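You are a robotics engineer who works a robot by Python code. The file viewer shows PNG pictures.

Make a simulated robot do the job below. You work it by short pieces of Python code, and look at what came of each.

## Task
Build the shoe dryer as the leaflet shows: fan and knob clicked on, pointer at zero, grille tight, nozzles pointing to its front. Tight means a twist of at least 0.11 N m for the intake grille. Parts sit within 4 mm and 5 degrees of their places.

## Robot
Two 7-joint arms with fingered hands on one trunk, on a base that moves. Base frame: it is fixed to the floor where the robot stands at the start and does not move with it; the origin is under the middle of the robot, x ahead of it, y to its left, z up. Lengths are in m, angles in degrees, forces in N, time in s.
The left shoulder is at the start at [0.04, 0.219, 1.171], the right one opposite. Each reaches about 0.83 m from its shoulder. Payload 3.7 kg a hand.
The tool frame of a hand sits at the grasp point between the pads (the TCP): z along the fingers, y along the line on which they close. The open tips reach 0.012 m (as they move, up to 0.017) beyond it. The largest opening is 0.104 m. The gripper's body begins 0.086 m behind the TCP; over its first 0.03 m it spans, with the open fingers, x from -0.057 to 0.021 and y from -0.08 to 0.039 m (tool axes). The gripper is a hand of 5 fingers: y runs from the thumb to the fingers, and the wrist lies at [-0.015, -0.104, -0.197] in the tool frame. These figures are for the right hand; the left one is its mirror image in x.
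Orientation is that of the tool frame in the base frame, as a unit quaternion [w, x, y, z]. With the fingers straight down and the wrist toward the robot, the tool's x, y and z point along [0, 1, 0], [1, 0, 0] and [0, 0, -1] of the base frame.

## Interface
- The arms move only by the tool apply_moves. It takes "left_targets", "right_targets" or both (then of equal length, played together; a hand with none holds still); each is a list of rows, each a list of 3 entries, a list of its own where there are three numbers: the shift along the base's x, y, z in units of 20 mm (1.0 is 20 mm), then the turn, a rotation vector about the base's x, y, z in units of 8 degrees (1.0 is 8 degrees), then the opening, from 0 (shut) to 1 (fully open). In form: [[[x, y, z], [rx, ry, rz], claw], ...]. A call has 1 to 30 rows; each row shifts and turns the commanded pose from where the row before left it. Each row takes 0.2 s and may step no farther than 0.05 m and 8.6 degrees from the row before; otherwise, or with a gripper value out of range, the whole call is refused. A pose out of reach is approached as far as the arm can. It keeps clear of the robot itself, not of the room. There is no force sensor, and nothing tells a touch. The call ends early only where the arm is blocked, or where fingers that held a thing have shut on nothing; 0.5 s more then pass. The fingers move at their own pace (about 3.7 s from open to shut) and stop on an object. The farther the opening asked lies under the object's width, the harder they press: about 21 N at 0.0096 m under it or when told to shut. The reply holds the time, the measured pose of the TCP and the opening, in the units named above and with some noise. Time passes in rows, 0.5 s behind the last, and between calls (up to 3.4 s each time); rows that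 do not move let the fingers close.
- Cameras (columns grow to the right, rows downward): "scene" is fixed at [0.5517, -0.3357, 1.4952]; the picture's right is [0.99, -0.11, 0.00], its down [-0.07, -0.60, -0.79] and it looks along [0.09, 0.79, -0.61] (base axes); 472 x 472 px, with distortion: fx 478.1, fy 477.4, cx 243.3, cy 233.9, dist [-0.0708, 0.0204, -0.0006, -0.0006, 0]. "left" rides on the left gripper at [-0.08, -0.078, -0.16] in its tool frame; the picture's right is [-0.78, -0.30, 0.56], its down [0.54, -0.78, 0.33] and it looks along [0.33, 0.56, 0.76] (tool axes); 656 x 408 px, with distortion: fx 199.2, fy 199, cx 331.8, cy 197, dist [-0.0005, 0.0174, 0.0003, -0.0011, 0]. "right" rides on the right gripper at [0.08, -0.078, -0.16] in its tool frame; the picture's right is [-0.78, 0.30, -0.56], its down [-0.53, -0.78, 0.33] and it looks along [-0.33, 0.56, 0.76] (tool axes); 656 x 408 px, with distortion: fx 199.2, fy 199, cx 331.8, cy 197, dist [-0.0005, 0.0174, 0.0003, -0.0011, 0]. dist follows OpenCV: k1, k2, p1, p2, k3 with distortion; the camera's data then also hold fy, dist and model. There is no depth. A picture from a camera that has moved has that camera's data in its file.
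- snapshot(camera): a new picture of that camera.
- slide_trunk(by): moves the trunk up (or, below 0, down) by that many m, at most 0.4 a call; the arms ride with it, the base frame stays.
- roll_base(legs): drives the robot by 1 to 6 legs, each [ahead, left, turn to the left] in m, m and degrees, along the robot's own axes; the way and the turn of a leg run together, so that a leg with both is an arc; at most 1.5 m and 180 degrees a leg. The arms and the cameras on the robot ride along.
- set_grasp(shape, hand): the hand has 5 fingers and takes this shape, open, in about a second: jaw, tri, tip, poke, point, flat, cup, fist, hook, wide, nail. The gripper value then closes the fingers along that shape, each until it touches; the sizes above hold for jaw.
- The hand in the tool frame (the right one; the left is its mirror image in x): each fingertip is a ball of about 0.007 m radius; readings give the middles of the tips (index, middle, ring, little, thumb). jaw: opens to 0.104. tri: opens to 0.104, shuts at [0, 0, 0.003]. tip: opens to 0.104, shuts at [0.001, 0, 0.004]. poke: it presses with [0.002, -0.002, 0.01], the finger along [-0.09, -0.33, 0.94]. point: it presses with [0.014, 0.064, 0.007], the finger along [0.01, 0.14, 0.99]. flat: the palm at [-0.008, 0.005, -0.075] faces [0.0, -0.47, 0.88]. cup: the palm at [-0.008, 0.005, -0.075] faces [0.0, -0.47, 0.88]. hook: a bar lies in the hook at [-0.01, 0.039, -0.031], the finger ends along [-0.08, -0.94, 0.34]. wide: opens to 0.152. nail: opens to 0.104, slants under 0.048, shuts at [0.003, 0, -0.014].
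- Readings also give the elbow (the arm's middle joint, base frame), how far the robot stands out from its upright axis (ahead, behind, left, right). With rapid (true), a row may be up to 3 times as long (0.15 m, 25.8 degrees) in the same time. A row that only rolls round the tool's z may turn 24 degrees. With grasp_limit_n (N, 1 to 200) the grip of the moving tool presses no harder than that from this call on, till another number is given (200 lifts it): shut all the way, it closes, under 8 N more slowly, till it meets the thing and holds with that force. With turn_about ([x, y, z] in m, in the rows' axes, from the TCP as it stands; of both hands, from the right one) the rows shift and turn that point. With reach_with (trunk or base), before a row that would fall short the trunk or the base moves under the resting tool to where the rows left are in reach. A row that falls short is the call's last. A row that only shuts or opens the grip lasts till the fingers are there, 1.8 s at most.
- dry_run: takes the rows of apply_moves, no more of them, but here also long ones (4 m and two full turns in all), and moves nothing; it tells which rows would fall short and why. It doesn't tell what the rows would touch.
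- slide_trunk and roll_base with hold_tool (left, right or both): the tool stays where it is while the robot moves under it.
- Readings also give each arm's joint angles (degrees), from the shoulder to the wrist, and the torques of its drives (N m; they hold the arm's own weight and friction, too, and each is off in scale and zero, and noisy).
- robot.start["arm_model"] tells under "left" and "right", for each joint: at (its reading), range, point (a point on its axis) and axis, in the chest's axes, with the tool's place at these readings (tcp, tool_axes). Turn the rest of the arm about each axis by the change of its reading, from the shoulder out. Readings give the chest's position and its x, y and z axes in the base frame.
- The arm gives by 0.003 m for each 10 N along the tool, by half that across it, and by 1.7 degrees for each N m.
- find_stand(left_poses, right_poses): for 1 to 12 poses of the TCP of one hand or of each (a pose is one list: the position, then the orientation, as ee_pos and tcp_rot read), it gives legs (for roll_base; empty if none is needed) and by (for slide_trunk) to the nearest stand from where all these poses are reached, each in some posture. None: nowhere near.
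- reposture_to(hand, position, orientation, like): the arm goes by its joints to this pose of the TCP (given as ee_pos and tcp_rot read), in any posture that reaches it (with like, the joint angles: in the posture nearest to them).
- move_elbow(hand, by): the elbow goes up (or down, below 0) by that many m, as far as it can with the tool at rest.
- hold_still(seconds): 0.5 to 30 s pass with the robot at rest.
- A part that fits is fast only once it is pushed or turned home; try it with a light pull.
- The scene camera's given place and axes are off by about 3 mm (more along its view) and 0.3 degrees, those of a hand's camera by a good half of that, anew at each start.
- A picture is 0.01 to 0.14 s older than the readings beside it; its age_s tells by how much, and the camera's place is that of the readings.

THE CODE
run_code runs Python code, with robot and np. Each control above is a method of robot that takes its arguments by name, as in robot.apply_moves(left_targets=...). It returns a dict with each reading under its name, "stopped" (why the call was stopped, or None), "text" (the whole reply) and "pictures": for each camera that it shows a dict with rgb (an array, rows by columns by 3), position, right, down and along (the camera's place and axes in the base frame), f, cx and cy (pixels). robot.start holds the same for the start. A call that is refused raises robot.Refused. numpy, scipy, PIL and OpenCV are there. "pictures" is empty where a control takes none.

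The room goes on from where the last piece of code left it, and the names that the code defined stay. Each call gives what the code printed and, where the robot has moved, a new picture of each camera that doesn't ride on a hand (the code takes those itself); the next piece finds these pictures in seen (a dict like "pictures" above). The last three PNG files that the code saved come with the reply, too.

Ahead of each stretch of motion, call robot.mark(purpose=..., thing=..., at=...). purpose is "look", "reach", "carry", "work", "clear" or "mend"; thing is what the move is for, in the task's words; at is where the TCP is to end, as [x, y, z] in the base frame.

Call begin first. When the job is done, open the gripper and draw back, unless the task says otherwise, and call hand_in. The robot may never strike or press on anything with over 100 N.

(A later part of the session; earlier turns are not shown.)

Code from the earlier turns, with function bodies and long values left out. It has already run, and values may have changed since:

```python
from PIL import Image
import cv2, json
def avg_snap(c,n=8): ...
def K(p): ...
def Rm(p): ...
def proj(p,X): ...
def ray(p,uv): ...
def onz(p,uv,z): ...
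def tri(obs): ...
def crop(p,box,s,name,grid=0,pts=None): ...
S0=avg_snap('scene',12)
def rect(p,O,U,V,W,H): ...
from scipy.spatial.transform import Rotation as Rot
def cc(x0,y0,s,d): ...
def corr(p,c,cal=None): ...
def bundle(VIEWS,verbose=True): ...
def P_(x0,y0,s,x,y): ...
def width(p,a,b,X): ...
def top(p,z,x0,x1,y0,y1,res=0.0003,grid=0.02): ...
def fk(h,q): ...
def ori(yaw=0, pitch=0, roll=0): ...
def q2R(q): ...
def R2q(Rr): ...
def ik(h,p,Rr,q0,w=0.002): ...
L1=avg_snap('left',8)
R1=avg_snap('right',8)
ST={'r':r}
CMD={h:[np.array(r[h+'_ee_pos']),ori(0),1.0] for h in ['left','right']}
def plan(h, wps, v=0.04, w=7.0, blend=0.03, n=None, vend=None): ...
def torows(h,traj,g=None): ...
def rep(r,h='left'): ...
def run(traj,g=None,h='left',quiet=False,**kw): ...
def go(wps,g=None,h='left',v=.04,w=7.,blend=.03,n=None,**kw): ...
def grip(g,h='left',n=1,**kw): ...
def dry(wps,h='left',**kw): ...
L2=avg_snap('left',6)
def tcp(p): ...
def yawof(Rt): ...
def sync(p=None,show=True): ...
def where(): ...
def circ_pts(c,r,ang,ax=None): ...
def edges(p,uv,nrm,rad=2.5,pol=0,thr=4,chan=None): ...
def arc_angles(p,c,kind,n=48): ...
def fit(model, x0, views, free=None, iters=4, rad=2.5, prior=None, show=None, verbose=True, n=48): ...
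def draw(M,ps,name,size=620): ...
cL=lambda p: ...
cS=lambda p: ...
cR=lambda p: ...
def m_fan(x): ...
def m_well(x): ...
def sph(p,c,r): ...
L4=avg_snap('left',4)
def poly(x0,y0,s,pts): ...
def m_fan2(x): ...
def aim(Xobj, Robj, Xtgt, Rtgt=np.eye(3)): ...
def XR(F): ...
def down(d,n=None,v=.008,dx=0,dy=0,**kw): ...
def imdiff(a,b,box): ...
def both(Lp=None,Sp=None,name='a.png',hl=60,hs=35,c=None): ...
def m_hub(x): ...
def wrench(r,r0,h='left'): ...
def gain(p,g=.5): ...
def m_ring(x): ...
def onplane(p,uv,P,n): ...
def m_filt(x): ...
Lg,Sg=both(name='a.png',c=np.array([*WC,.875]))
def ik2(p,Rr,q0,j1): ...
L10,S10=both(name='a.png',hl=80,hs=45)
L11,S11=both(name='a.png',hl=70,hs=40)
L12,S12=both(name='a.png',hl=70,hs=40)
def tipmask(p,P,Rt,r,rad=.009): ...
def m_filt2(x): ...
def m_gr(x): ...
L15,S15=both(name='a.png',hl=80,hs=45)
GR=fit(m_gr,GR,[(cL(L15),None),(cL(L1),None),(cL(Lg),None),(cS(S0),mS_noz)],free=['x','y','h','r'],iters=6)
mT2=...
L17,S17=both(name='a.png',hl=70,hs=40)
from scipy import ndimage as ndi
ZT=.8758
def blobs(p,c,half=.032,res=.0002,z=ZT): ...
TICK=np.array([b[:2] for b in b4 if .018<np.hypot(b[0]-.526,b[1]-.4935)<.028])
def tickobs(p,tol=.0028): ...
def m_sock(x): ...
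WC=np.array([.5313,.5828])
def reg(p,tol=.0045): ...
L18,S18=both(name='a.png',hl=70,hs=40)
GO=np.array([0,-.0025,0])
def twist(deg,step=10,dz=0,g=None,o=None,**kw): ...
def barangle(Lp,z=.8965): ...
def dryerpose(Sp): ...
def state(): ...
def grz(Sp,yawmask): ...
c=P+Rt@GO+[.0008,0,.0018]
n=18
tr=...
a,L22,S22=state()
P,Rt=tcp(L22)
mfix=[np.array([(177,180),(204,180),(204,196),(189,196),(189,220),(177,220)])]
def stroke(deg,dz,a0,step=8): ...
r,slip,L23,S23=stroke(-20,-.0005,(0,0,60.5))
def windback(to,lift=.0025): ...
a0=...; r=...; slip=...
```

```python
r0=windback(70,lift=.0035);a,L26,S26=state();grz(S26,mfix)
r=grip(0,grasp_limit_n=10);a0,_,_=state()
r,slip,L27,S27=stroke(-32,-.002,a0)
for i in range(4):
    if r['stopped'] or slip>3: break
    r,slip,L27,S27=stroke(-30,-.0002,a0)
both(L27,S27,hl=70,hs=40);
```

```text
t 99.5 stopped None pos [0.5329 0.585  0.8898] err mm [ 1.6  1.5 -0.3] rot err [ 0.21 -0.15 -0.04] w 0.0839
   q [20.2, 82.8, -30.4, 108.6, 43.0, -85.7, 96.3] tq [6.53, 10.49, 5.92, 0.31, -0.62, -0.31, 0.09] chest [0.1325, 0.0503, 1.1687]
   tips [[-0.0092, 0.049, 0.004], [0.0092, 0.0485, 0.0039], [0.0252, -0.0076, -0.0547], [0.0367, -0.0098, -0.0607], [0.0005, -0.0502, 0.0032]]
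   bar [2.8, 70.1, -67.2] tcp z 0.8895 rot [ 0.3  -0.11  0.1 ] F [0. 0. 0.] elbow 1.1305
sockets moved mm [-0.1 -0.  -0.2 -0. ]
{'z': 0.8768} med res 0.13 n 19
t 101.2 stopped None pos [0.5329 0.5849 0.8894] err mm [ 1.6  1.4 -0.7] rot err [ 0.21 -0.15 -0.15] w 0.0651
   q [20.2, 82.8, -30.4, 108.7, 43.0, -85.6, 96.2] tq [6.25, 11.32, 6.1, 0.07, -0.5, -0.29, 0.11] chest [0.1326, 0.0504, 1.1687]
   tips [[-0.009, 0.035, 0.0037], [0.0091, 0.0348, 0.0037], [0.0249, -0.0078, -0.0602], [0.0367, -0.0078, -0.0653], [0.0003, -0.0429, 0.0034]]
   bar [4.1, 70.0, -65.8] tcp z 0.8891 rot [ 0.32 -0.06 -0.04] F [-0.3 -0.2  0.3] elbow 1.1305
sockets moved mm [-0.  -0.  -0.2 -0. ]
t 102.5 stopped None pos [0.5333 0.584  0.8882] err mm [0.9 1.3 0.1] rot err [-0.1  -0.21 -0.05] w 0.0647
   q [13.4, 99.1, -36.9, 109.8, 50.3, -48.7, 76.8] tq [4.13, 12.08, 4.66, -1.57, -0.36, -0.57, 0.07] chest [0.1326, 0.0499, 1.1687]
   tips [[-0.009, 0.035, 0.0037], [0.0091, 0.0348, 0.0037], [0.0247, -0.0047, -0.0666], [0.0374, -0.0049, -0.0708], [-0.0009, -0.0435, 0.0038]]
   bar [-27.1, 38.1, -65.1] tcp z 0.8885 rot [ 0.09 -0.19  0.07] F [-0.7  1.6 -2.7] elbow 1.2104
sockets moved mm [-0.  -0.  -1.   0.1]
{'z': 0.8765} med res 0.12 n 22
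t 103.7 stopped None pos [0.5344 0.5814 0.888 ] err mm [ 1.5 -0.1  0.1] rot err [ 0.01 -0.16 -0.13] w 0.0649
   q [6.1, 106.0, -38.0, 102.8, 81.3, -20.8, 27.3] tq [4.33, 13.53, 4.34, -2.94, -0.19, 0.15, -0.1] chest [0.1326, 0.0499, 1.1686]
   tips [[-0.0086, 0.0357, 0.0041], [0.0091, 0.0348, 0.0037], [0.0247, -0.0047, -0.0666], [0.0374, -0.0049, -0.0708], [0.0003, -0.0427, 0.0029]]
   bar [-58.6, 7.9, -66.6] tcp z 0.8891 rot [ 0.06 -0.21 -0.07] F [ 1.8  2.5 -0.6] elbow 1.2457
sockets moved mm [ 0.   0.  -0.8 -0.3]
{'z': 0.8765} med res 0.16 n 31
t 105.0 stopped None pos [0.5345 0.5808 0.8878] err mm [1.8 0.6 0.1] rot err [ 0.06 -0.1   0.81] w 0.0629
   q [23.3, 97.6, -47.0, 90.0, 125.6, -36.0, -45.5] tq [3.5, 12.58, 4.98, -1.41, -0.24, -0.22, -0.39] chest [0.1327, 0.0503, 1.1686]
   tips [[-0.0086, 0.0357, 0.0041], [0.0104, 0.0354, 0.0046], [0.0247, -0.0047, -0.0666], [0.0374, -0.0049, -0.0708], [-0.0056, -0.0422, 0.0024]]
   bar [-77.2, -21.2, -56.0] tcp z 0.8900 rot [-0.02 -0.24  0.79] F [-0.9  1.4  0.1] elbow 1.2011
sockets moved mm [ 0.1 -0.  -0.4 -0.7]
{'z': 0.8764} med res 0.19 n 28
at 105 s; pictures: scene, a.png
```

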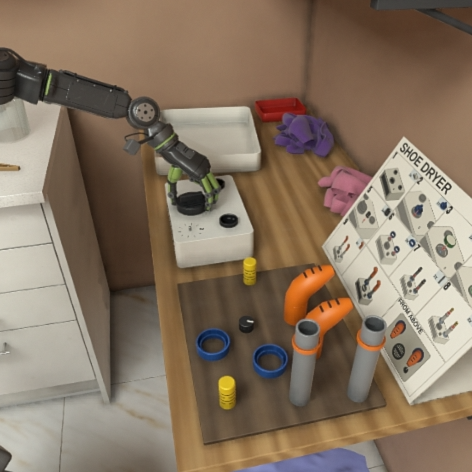

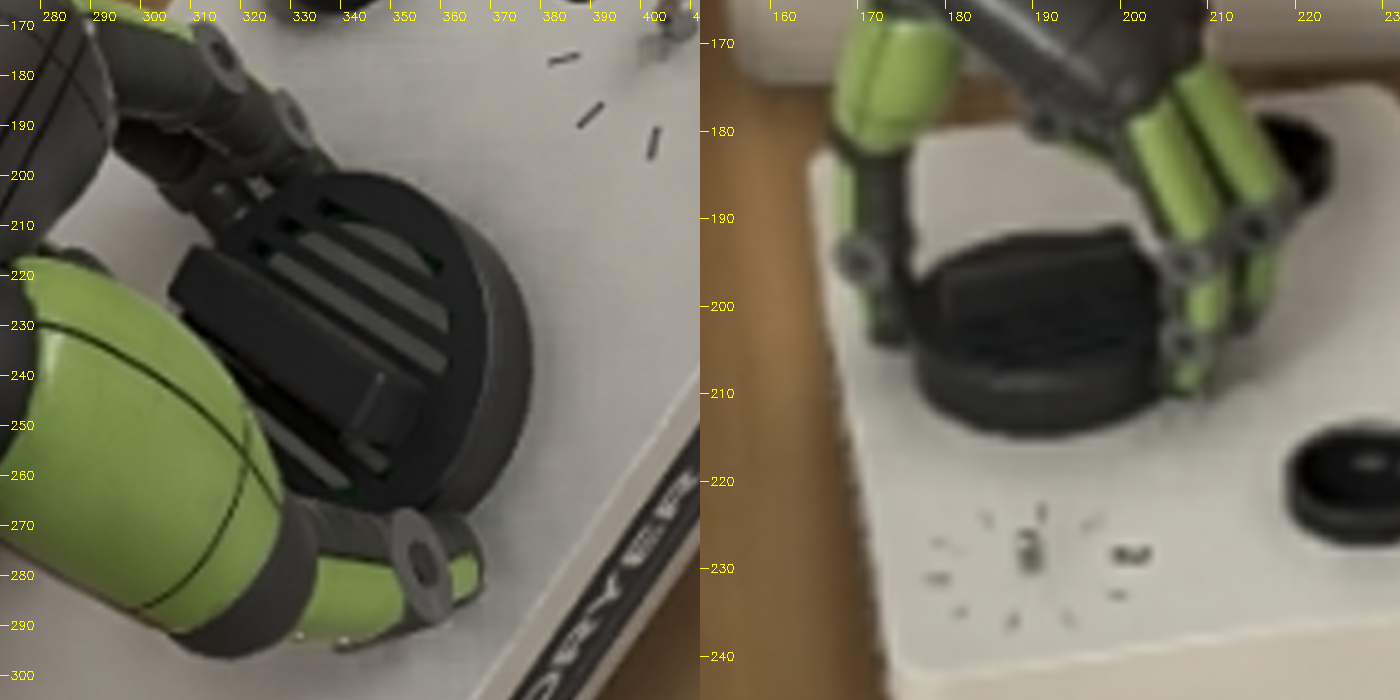

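```python
def m_knob(x):
    c,ax=XR(x);e=ax[:,2]
    return [dict(c=c+e*x['h'],r=x['r'],kind='far',pol=1,ax=ax,thr=3),dict(c=c,r=x['rb'],kind='near',pol=1,ax=ax,thr=3)]
KN=fit(m_knob,dict(x=.620,y=.2655,z=.8098,h=.018,r=.0135,rb=.0135),[(cL(L10),None),(cL(L2),None),(cS(S27),None),(cL(L11),None)],free=['x','y','h','r','rb'],iters=6)
draw(m_knob(KN),[gain(p,.6) for p in [cL(L10),cL(L2),cS(S27),cL(L11)]],'a.png')
def pointer(q,c,z,show=False):
    h=.02;N=300
    im=rect(q,np.array([c[0]+h,c[1]+h,z]),np.array([0,-2*h,0]),np.array([-2*h,0,0]),N,N);g=im.astype(float).mean(2)
    X=c[0]+h-(np.arange(N)[:,None]+.5)*2*h/N+0*g;Y=c[1]+h-(np.arange(N)[None,:]+.5)*2*h/N+0*g
    ins=np.hypot(X-c[0],Y-c[1])<.016
    w=np.clip(g-.55*g[ins].max(),0,None)*ins
    m=np.array([(w*X).sum(),(w*Y).sum()])/w.sum();zc=((X-m[0])+1j*(Y-m[1]))
    print('ptr centre',m,'axis %.1f'%np.degrees(np.angle((w*zc**2).sum())/2),'from centre %.1f'%np.degrees(np.arctan2(m[1]-c[1],m[0]-c[0])),'dist %.4f'%np.linalg.norm(m-c))
    return im
ims=[]
for q in [cL(L10),cL(L2),cL(L11),cL(L15),cS(S0),cL(Lg)]:
    k=fit(m_knob,KN,[(q,None)],free=['x','y']);ims.append(pointer(q,np.array([k['x'],k['y']]),.8098+KN['h']+.0005))
Image.fromarray(np.vstack([np.hstack(ims[:3]),np.hstack(ims[3:])])).save('b.png')
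A=np.c_[2*TICK,np.ones(10)];s_=np.linalg.lstsq(A,(TICK**2).sum(1),rcond=None)[0];DC=s_[:2];print('dial centre',DC,np.sqrt(s_[2]+DC@DC))
print(np.round(np.degrees(np.arctan2(*(TICK-DC).T[::-1])),1))
ims=[]
for p in [L2,L4,L17,L12]:
    q=reg(p);u,v=proj(q,[*DC,.881])[0];a=np.linspace(0,6.28,16)
    ims.append(crop(q,(u-12,v-12,u+12,v+12),14,None,10,pts=np.vstack([proj(q,circ_pts([*DC,z],.003,a)) for z in [ZT,ZT+.011]]))[:330,:330])
Image.fromarray(np.hstack(ims)).save('c.png')
```

```text
{'x': 0.6207, 'y': 0.2656, 'h': 0.0172, 'r': 0.0141, 'rb': 0.0136} med res 0.24 n 163
{'x': 0.621, 'y': 0.2656} med res 0.12 n 40
ptr centre [0.6286 0.2624] axis -20.5 from centre -23.4 dist 0.0083
{'x': 0.6204, 'y': 0.2662} med res 0.13 n 41
ptr centre [0.6286 0.2635] axis -19.9 from centre -18.5 dist 0.0087
{'x': 0.6208, 'y': 0.2654} med res 0.12 n 39
ptr centre [0.6288 0.2619] axis -20.3 from centre -23.6 dist 0.0087
{'x': 0.6184, 'y': 0.267} med res 0.11 n 16
ptr centre [0.6251 0.264 ] axis -20.1 from centre -24.1 dist 0.0073
{'x': 0.6198, 'y': 0.265} med res 0.12 n 36
ptr centre [0.6269 0.2637] axis -18.2 from centre -9.9 dist 0.0071
{'x': 0.6195, 'y': 0.2656} med res 0.12 n 42
ptr centre [0.627  0.2619] axis -21.4 from centre -26.4 dist 0.0083
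dial centre [0.5258 0.4939] 0.02325210870265674
[   6.7  -34.    47.   -69.8   82.1 -104.4  117.2 -138.7  151.7 -173.3]
reg 10 [-0.1 -0.8]
reg 10 [-0.  0.]
reg 10 [-2.4 -1.7]
reg 10 [-0.5 -0.9]
at 105 s; pictures: a.png, b.png, c.png
```

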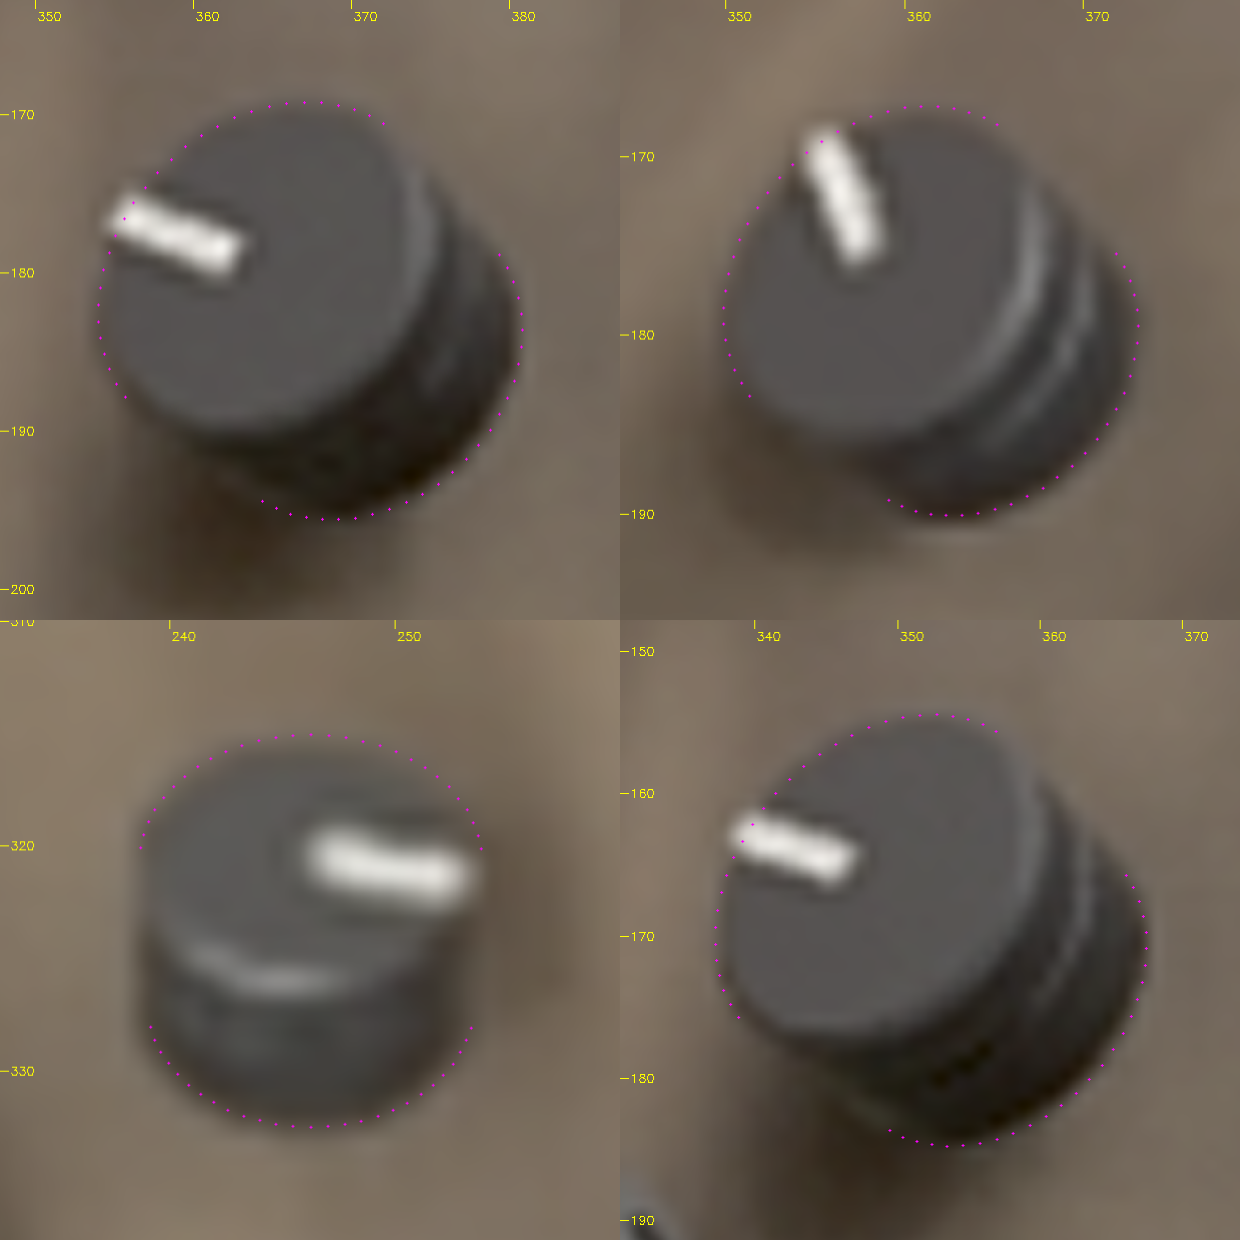

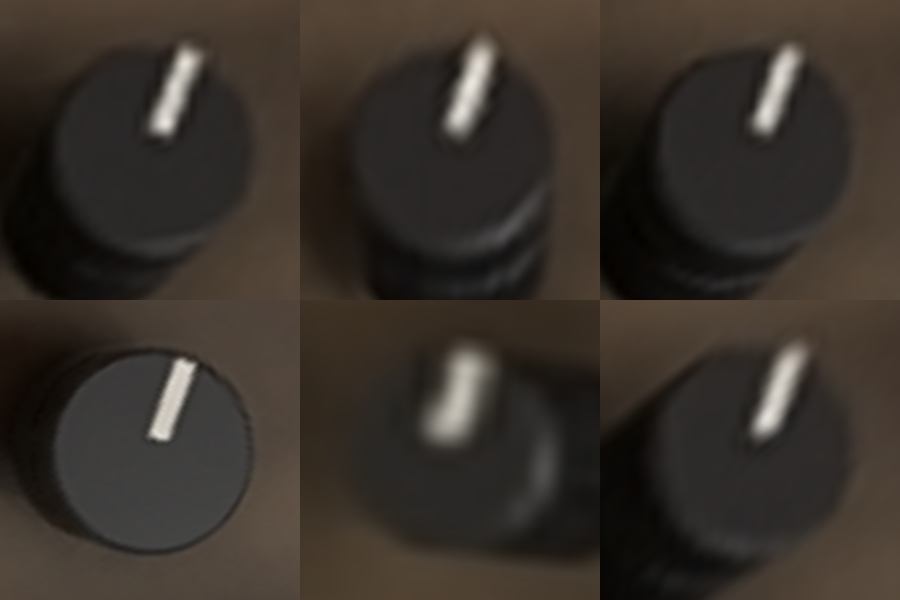

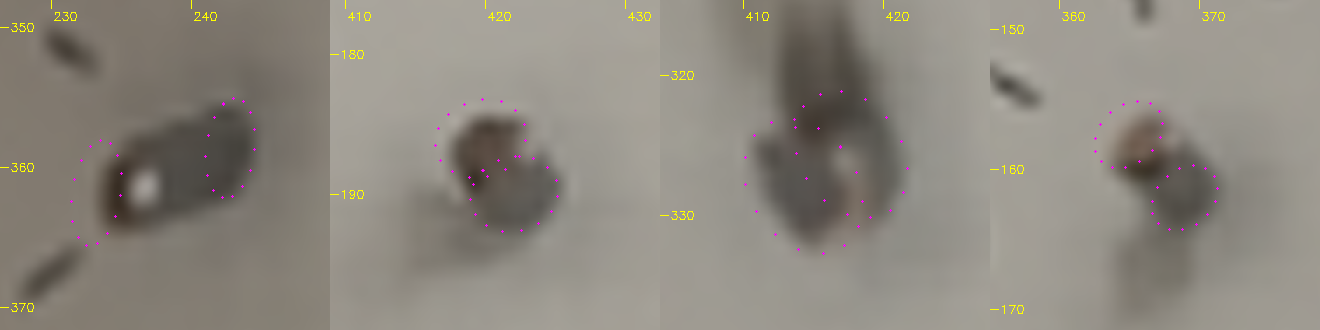

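```python
ORANGE=[.6,-.1,-.5]
def m_nb(x):
    c,ax=XR(x);return [dict(c=c,r=x['r'],kind='near',chan=ORANGE,pol=-1,ax=ax)]
N1=fit(m_nb,dict(x=.703,y=.279,z=.8098,r=.021),[(cL(L2),None),(cL(Lg),None),(cR(R1),None),(cL(L1),None),(cS(S0),[np.array([(294,316),(330,300),(330,340),(294,340)])])],free=['x','y','r'],rad=4,iters=7)
N2=fit(m_nb,dict(x=.713,y=.1945,z=.8098,r=N1['r']),[(cL(L2),None),(cL(Lg),None),(cR(R1),None),(cL(L1),None),(cL(L10),None)],free=['x','y'],rad=4,iters=7)
robot.mark(purpose='clear',thing='intake grille',at=[.533,.58,.935])
grip(.8)
L28=avg_snap('left',2);print(barangle(L28))
robot.mark(purpose='reach',thing='knob',at=[.621,.265,.8235])
p0=CMD['left'][0];Rg=ori(-45);kc=np.array([.6206,.2657,0])+Rg@np.array([0,.001,0])
go([(p0+[0,0,.055],None),([.58,.42,.945],ori(-35)),(kc+[0,0,.905],Rg),(kc+[0,0,.858],Rg)],g=[.8,.8,.8,.8,.40]);where()
print(ST['r']['left_elbow'])
L29,S29=both(name='a.png',hl=70,hs=40)
K29=fit(m_knob,KN,[(cL(L29),None)],free=['x','y'],rad=3)
grz(S29,None);dryerpose(S29)
crop(L29,(0,0,656,408),2,'b.png',50)
```

```text
{'x': 0.715, 'y': 0.2805, 'r': 0.0201} med res 0.15 n 92
{'x': 0.7248, 'y': 0.1962} med res 0.13 n 105
t 106.3 stopped None pos [0.5324 0.5821 0.8868] err mm [-0.3  1.9 -0.9] rot err [ 0.13 -0.19 -0.17] w 0.0859
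   q [23.6, 97.4, -47.0, 89.6, 125.9, -36.8, -46.7] tq [5.11, 12.0, 6.47, -1.4, 0.36, 0.23, 0.0] chest [0.1323, 0.0506, 1.1686]
   tips [[-0.0089, 0.0489, 0.0037], [0.0091, 0.0494, 0.0038], [0.025, -0.0066, -0.0565], [0.0367, -0.0082, -0.0625], [-0.0002, -0.0495, 0.0028]]
(np.float64(-77.4), np.float64(-22.1), np.float64(-55.3))
t 109.3 stopped None pos [0.6223 0.265  0.8571] err mm [ 1.   0.  -0.9] rot err [ 0.12  0.3  -0.08] w 0.0406
   q [37.8, 50.6, -40.2, 103.2, 67.4, -64.4, -9.9] tq [10.48, 3.94, 5.98, 1.8, 0.2, 0.56, 0.12] chest [0.1334, 0.0493, 1.1681]
   tips [[-0.0093, 0.028, 0.0041], [0.0087, 0.0287, 0.0033], [0.025, -0.0081, -0.0558], [0.0367, -0.0075, -0.0621], [0.0004, -0.0295, 0.0034]]
tcp [0.6213 0.2654 0.8589] off mm [0.  0.4 0.9] rot [ 0.08  0.22 -0.03]
[0.3133, 0.5036, 1.0112]
{'x': 0.62, 'y': 0.2655} med res 0.22 n 39
{'z': 0.8752} med res 0.38 n 22
sockets moved mm [ 5.5 -6.7  1.6 11. ]
at 109 s; pictures: scene, a.png, b.png
```

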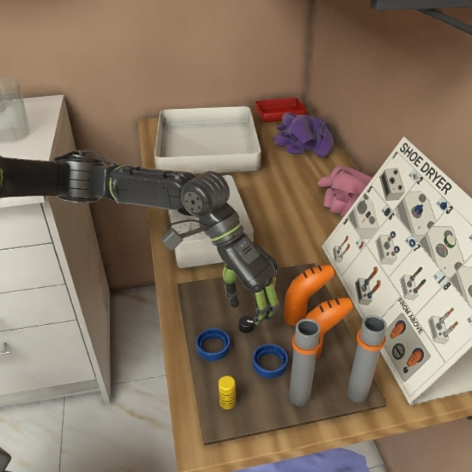

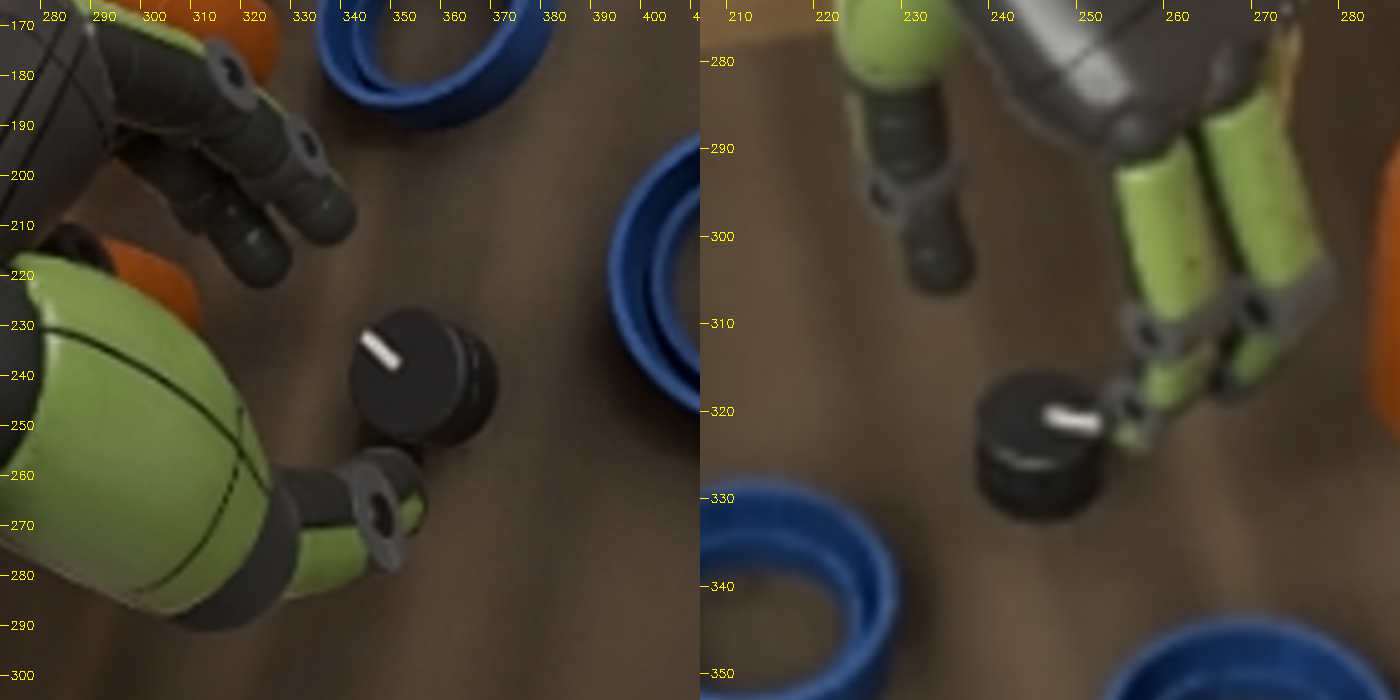

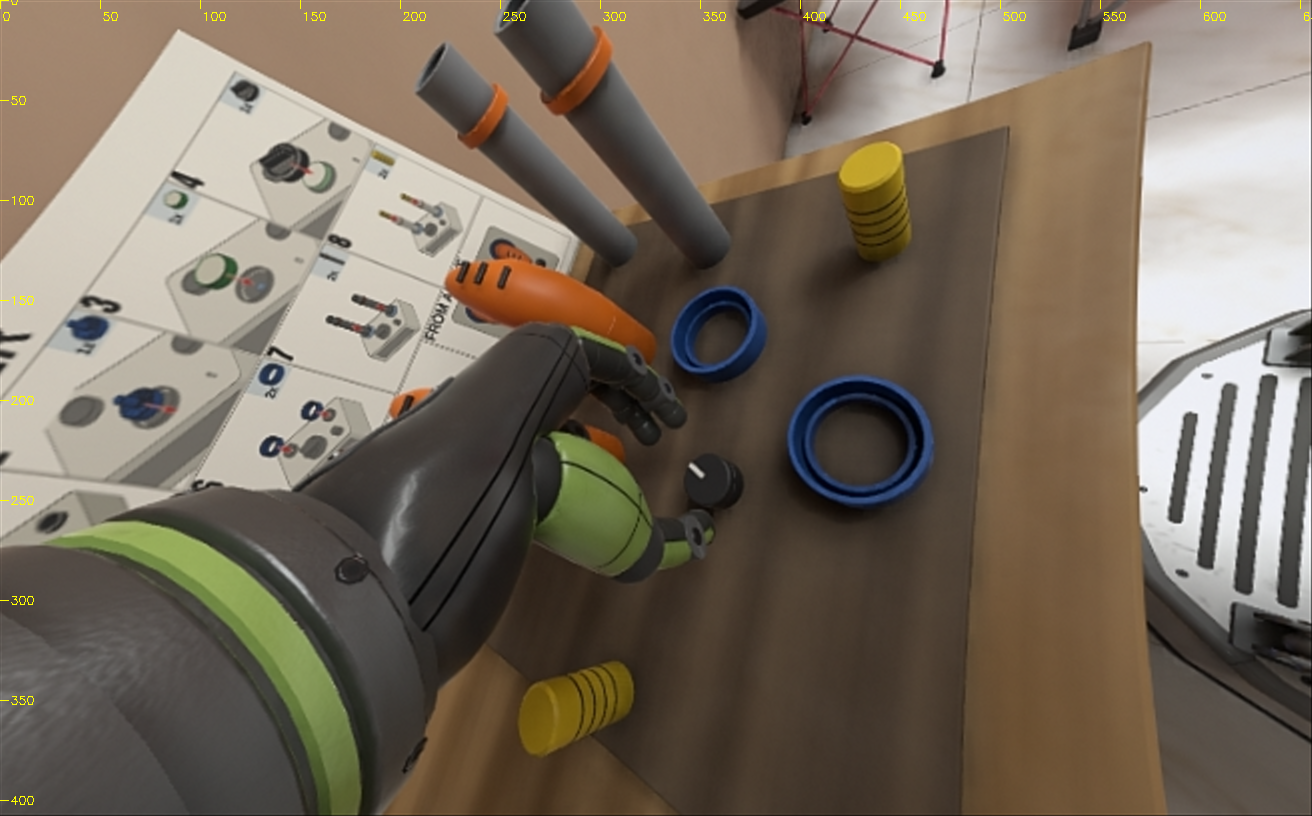

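```python
go([(CMD['left'][0]+[-.0004,-.0007,-.0352],None)],v=.02);where()
r=grip(0,grasp_limit_n=14)
L30,S30=both(name='b.png',hl=50,hs=30);P,Rt=tcp(L30)
def inhand(model,x0,Lp,Sp,r,o,free=('x','y','z','tx','ty'),q=None,show=None,extraL=[],extraS=[],prior=None,rad=2.5):
    P,Rt=tcp(Lp);q=q or cL(Lp);sh=q['position']-cL(Lp)['position'];X=P+sh+Rt@np.array(o)
    views=[(q,tipmask(q,P+sh,Rt,r,.008)+extraL)]
    if Sp is not None: views.append((cS(Sp),tipmask(cS(Sp),P+sh,Rt,r,.008)+extraS))
    F=fit(model,{**x0,'x':X[0],'y':X[1],'z':X[2],'tx':0,'ty':0},views,free=list(free),iters=6,prior=prior,rad=rad)
    print('  in tool',Rt.T@(XR(F)[0]-P-sh))
    if show: draw(model(F),[gain(v[0],.7) for v in views],show)
    return F
pointer(cL(L30),P[:2],.8278)
if 0.015<r['left_gripper_width']<0.03:
    robot.mark(purpose='carry',thing='knob',at=[.527,.4935,.890])
    Rg=ori(-18.1);c=np.array([*DC,.9055])+Rg@np.array([0,.0012,0]);p0=CMD['left'][0]
    go([(p0+[0,0,.06],None),([.56,.39,.925],ori(-28)),(c+[0,-.005,.018],Rg),(c,Rg)],v=.035);where()
    L31,S31=both(name='a.png',hl=50,hs=25)
    q=reg(L31)
    K31=inhand(m_knob,KN,L31,S31,ST['r'],[0,-.0012,.0135],q=q,show='c.png',prior=dict(tx=.03,ty=.03,z=.001))
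    X,ax=XR(K31);T=X+ax[:,2]*.018;pointer(q,T[:2],T[2]);dryerpose(S31)
```

```text
t 111.1 stopped None pos [0.6206 0.2637 0.8224] err mm [-0.3 -0.6 -0.4] rot err [ 0.02  0.26 -0.08] w 0.0406
   q [34.6, 49.5, -41.3, 100.8, 65.5, -60.3, -12.0] tq [10.27, 5.34, 6.52, 2.81, 0.25, 0.55, 0.08] chest [0.1334, 0.0492, 1.1681]
   tips [[-0.0093, 0.028, 0.0041], [0.0087, 0.0287, 0.0033], [0.025, -0.0081, -0.0558], [0.0367, -0.0075, -0.0621], [0.0004, -0.0295, 0.0034]]
tcp [0.62   0.2653 0.8245] off mm [-0.9  1.   1.7] rot [ 0.05  0.25 -0.03]
t 112.8 stopped None pos [0.6206 0.2638 0.8223] err mm [-0.3 -0.5 -0.5] rot err [ 0.12  0.3  -0.08] w 0.0188
   q [34.5, 49.5, -41.3, 100.8, 65.5, -60.3, -12.0] tq [10.54, 4.41, 5.67, 3.07, 0.19, 0.53, 0.11] chest [0.1334, 0.0492, 1.1681]
   tips [[-0.0096, 0.0172, 0.0037], [0.009, 0.0176, 0.0035], [0.0249, -0.0069, -0.0613], [0.0361, -0.0074, -0.0666], [-0.0003, -0.018, 0.0032]]
ptr centre [0.628  0.2627] axis -24.2 from centre -19.0 dist 0.0085
t 116.4 stopped None pos [0.5283 0.494  0.9065] err mm [1.4 0.4 1. ] rot err [ 0.16 -0.03  0.12] w 0.0194
   q [17.9, 103.1, -41.0, 110.7, 100.0, -27.8, -9.0] tq [4.17, 11.25, 6.39, -1.16, 0.02, 0.46, 0.1] chest [0.1322, 0.05, 1.1651]
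   tips [[-0.0096, 0.0172, 0.0037], [0.0095, 0.0154, 0.003], [0.0248, -0.0044, -0.0667], [0.0373, -0.0054, -0.071], [-0.0006, -0.0179, 0.0032]]
tcp [0.5262 0.4951 0.9061] off mm [-0.7  1.5  0.6] rot [ 0.28 -0.09  0.16]
reg 6 [-1.2 -0. ]
{'x': 0.5269, 'y': 0.4955, 'z': 0.8928, 'tx': -0.0026, 'ty': 0.0063} med res 0.11 n 38
  in tool [ 0.0001 -0.0005  0.0133]
ptr centre [0.5352 0.4955] axis -3.9 from centre -0.4 dist 0.0081
sockets moved mm [-0.1 -0.   0.2 -0.1]
at 116 s; pictures: scene, b.png, a.png, c.png
```

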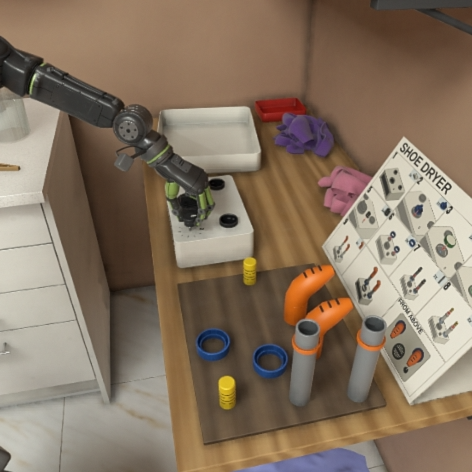

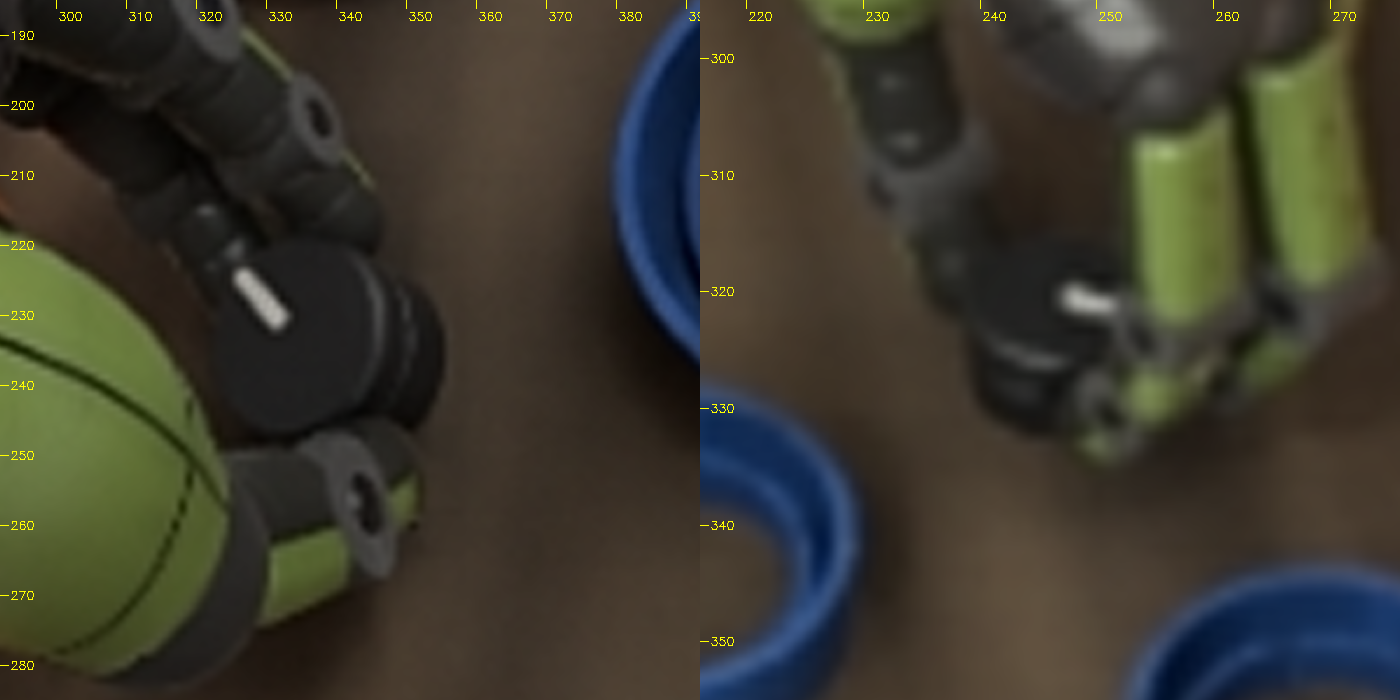

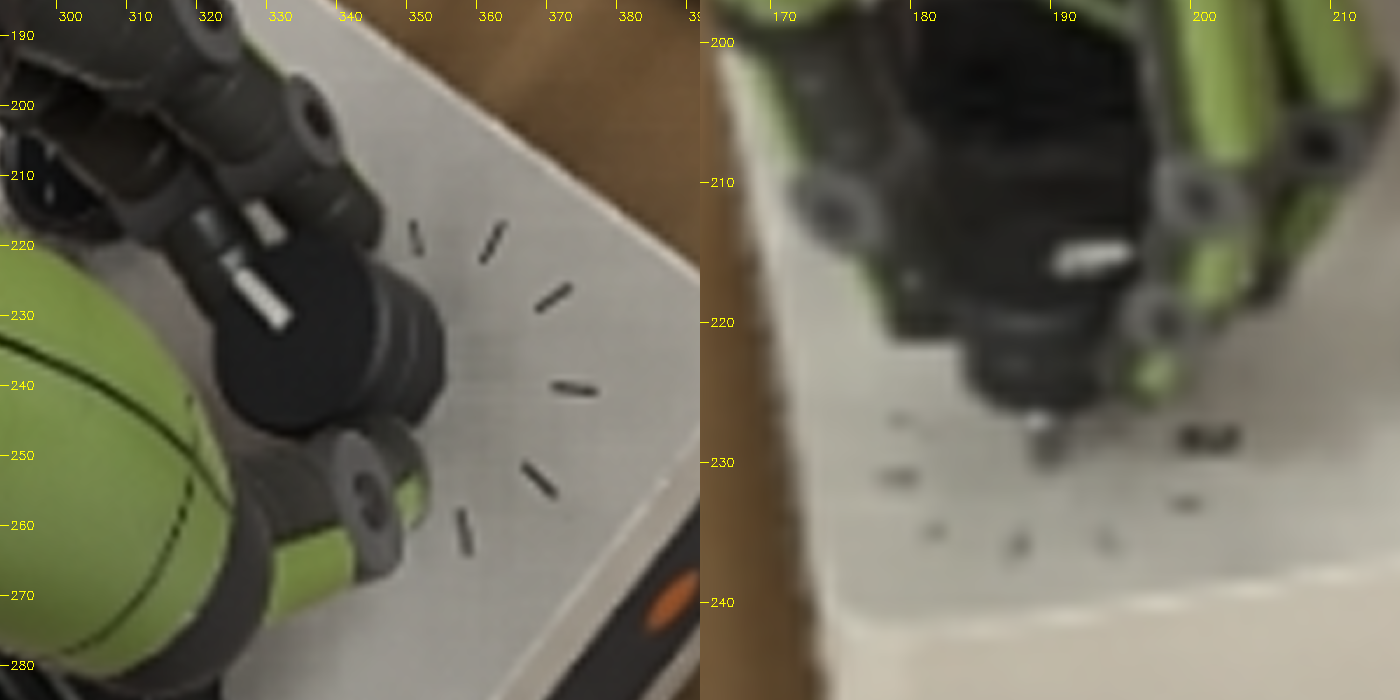

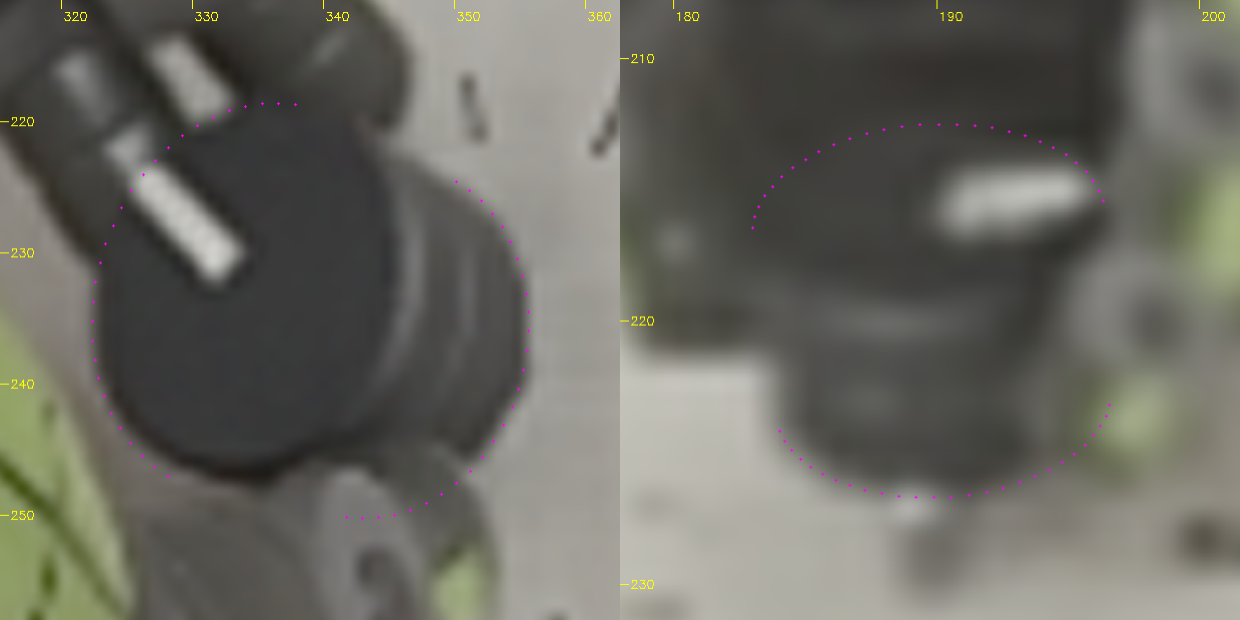

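```python
def pointer2(q,c,z,a0):
    im=q['rgb'].astype(np.float32).mean(2);a=np.radians(a0);c=np.array(c,float);o=c.copy()
    for it in range(4):
        e=np.array([np.cos(a),np.sin(a)]);n=np.array([-e[1],e[0]]);s=np.linspace(.004,.012,17);t=np.linspace(-.0032,.0032,41)
        X=o+s[:,None,None]*e+t[None,:,None]*n
        uv=proj(q,np.c_[X.reshape(-1,2),np.full(17*41,z)]).reshape(17,41,2).astype(np.float32)
        g=cv2.remap(im,uv[...,0],uv[...,1],cv2.INTER_CUBIC);w=np.clip(g-.4*g.max(),0,None)+1e-6
        m=(w*t).sum(1)/w.sum(1);k,b=np.polyfit(s,m,1);a+=np.arctan(k);o=o+b*n
    mid=o+.008*np.array([np.cos(a),np.sin(a)])
    print('pointer axis %.1f, from centre %.1f'%(np.degrees(a),np.degrees(np.arctan2(*(mid-c)[::-1]))));return np.degrees(a)
for q_ in [cL(L10),cL(L2),cL(L11),cL(L29)]:
    k=fit(m_knob,KN,[(q_,None)],free=['x','y'],verbose=False);pointer2(q_,[k['x'],k['y']],.8283,-20)
X,ax=XR(K31);T=X+ax[:,2]*.0185;pa=pointer2(q,T[:2],T[2],2)
K31b=inhand(m_knob,KN,L31,None,ST['r'],[0,-.0012,.0138],q=q,free=('x','y'))
for k,uv in tickobs(q).items(): print(k,np.round((onz(q,uv,ZT)[:2]-TICK[int(k[1:])])*1e3,2))
print(proj(cS(S31),[*DC,.880]))
```

```text
pointer axis -21.0, from centre -22.2
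pointer axis -19.4, from centre -20.2
pointer axis -20.0, from centre -22.3
pointer axis -20.4, from centre -19.6
pointer axis 5.6, from centre 0.5
{'x': 0.5272, 'y': 0.4956} med res 0.10 n 19
  in tool [ 0.0004 -0.0003  0.0138]
k1 [-0.25 -0.14]
k3 [0.03 0.01]
k5 [-0.03  0.07]
k7 [-0.21  0.04]
k8 [ 0.11 -0.31]
k9 [ 0.15 -0.02]
[[190.0984 228.164 ]]
at 116 s; pictures: none, as the robot has not moved
```

```python
r0=ST['r'];p0=CMD['left'][0]+[-.0011,-.0013,0];Rg=ori(-16.8)
r=run([(p0-[0,0,d],Rg) for d in [.002,.005,.008,.0105]]);where();f=wrench(r,r0);print(f)
def knobstate(name='a.png',show='c.png'):
    Lp,Sp=both(name=name,hl=50,hs=25);q=reg(Lp)
    Kk=inhand(m_knob,KN,Lp,Sp,ST['r'],[0,-.0005,.0133],q=q,show=show,prior=dict(tx=.03,ty=.03,z=.003))
    X,ax=XR(Kk);T=X+ax[:,2]*.0185;pointer2(q,T[:2],T[2],5)
    u,v=proj(cS(Sp),T+[.008,.001,0])[0];u,v=int(round(u)),int(round(v));g=Sp['rgb'][v-3:v+4,u-4:u+4].astype(float).mean(2);w=np.clip(g-.45*g.max(),0,None)
    cy,cx=ndi.center_of_mass(w);print('scene pointer',round(u-4+cx,2),round(v-3+cy,2),'-> z',onplane(cS(Sp),[u-4+cx,v-3+cy],np.array([0,DC[1]+.0005,0]),np.array([0,1.,0])))
    return Lp,Sp
L32,S32=knobstate('b.png')
if f[2]>-4.5:
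    r0=r;robot.mark(purpose='work',thing='knob',at=[.526,.4925,.889])
    r=down(.006,n=2);where();print(wrench(r,r0));L33,S33=knobstate()
```

```text
t 117.7 stopped None pos [0.5271 0.4926 0.8966] err mm [1.3 0.3 1.6] rot err [ 0.25  0.04 -0.19] w 0.0188
   q [16.6, 102.5, -41.3, 111.1, 96.6, -26.3, -5.4] tq [4.71, 11.87, 5.89, -1.64, 0.15, 0.57, 0.05] chest [0.132, 0.0498, 1.1651]
   tips [[-0.0102, 0.0159, 0.0037], [0.0095, 0.0154, 0.003], [0.0248, -0.0044, -0.0667], [0.0373, -0.0054, -0.071], [-0.0007, -0.0182, 0.0035]]
tcp [0.5247 0.4928 0.8963] off mm [-1.1  0.6  1.3] rot [ 0.18 -0.03 -0.19]
[-0.1  0.2  0.8]
reg 4 [-2.  -0.6]
{'x': 0.5259, 'y': 0.4939, 'z': 0.8838, 'tx': 0.0234, 'ty': 0.006} med res 0.08 n 46
  in tool [ 0.0003 -0.0009  0.0125]
pointer axis 3.3, from centre 2.0
scene pointer 193.44 218.34 -> z [0.5346 0.4944 0.9049]
t 118.5 stopped None pos [0.5256 0.4917 0.8905] err mm [-0.2 -0.6  1.5] rot err [ 0.16 -0.02 -0.19] w 0.0188
   q [16.1, 101.8, -41.6, 110.7, 95.7, -25.7, -5.2] tq [4.68, 11.09, 5.45, -2.05, -0.12, 0.46, 0.08] chest [0.1317, 0.0506, 1.168]
   tips [[-0.0084, 0.0159, 0.004], [0.0095, 0.0154, 0.003], [0.0248, -0.0044, -0.0667], [0.0373, -0.0054, -0.071], [-0.0007, -0.0182, 0.0035]]
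tcp [0.5253 0.4935 0.8912] off mm [-0.5  1.2  2.2] rot [ 0.2  -0.03 -0.07]
[ 1.3  0.8 -2.6]
reg 5 [-0.5  0. ]
{'x': 0.5255, 'y': 0.494, 'z': 0.8777, 'tx': 0.0186, 'ty': 0.0107} med res 0.12 n 47
  in tool [ 0.0004 -0.0004  0.0135]
pointer axis 3.5, from centre 4.7
scene pointer 193.4 221.52 -> z [0.5339 0.4944 0.8966]
at 119 s; pictures: scene, b.png, a.png, c.png
```

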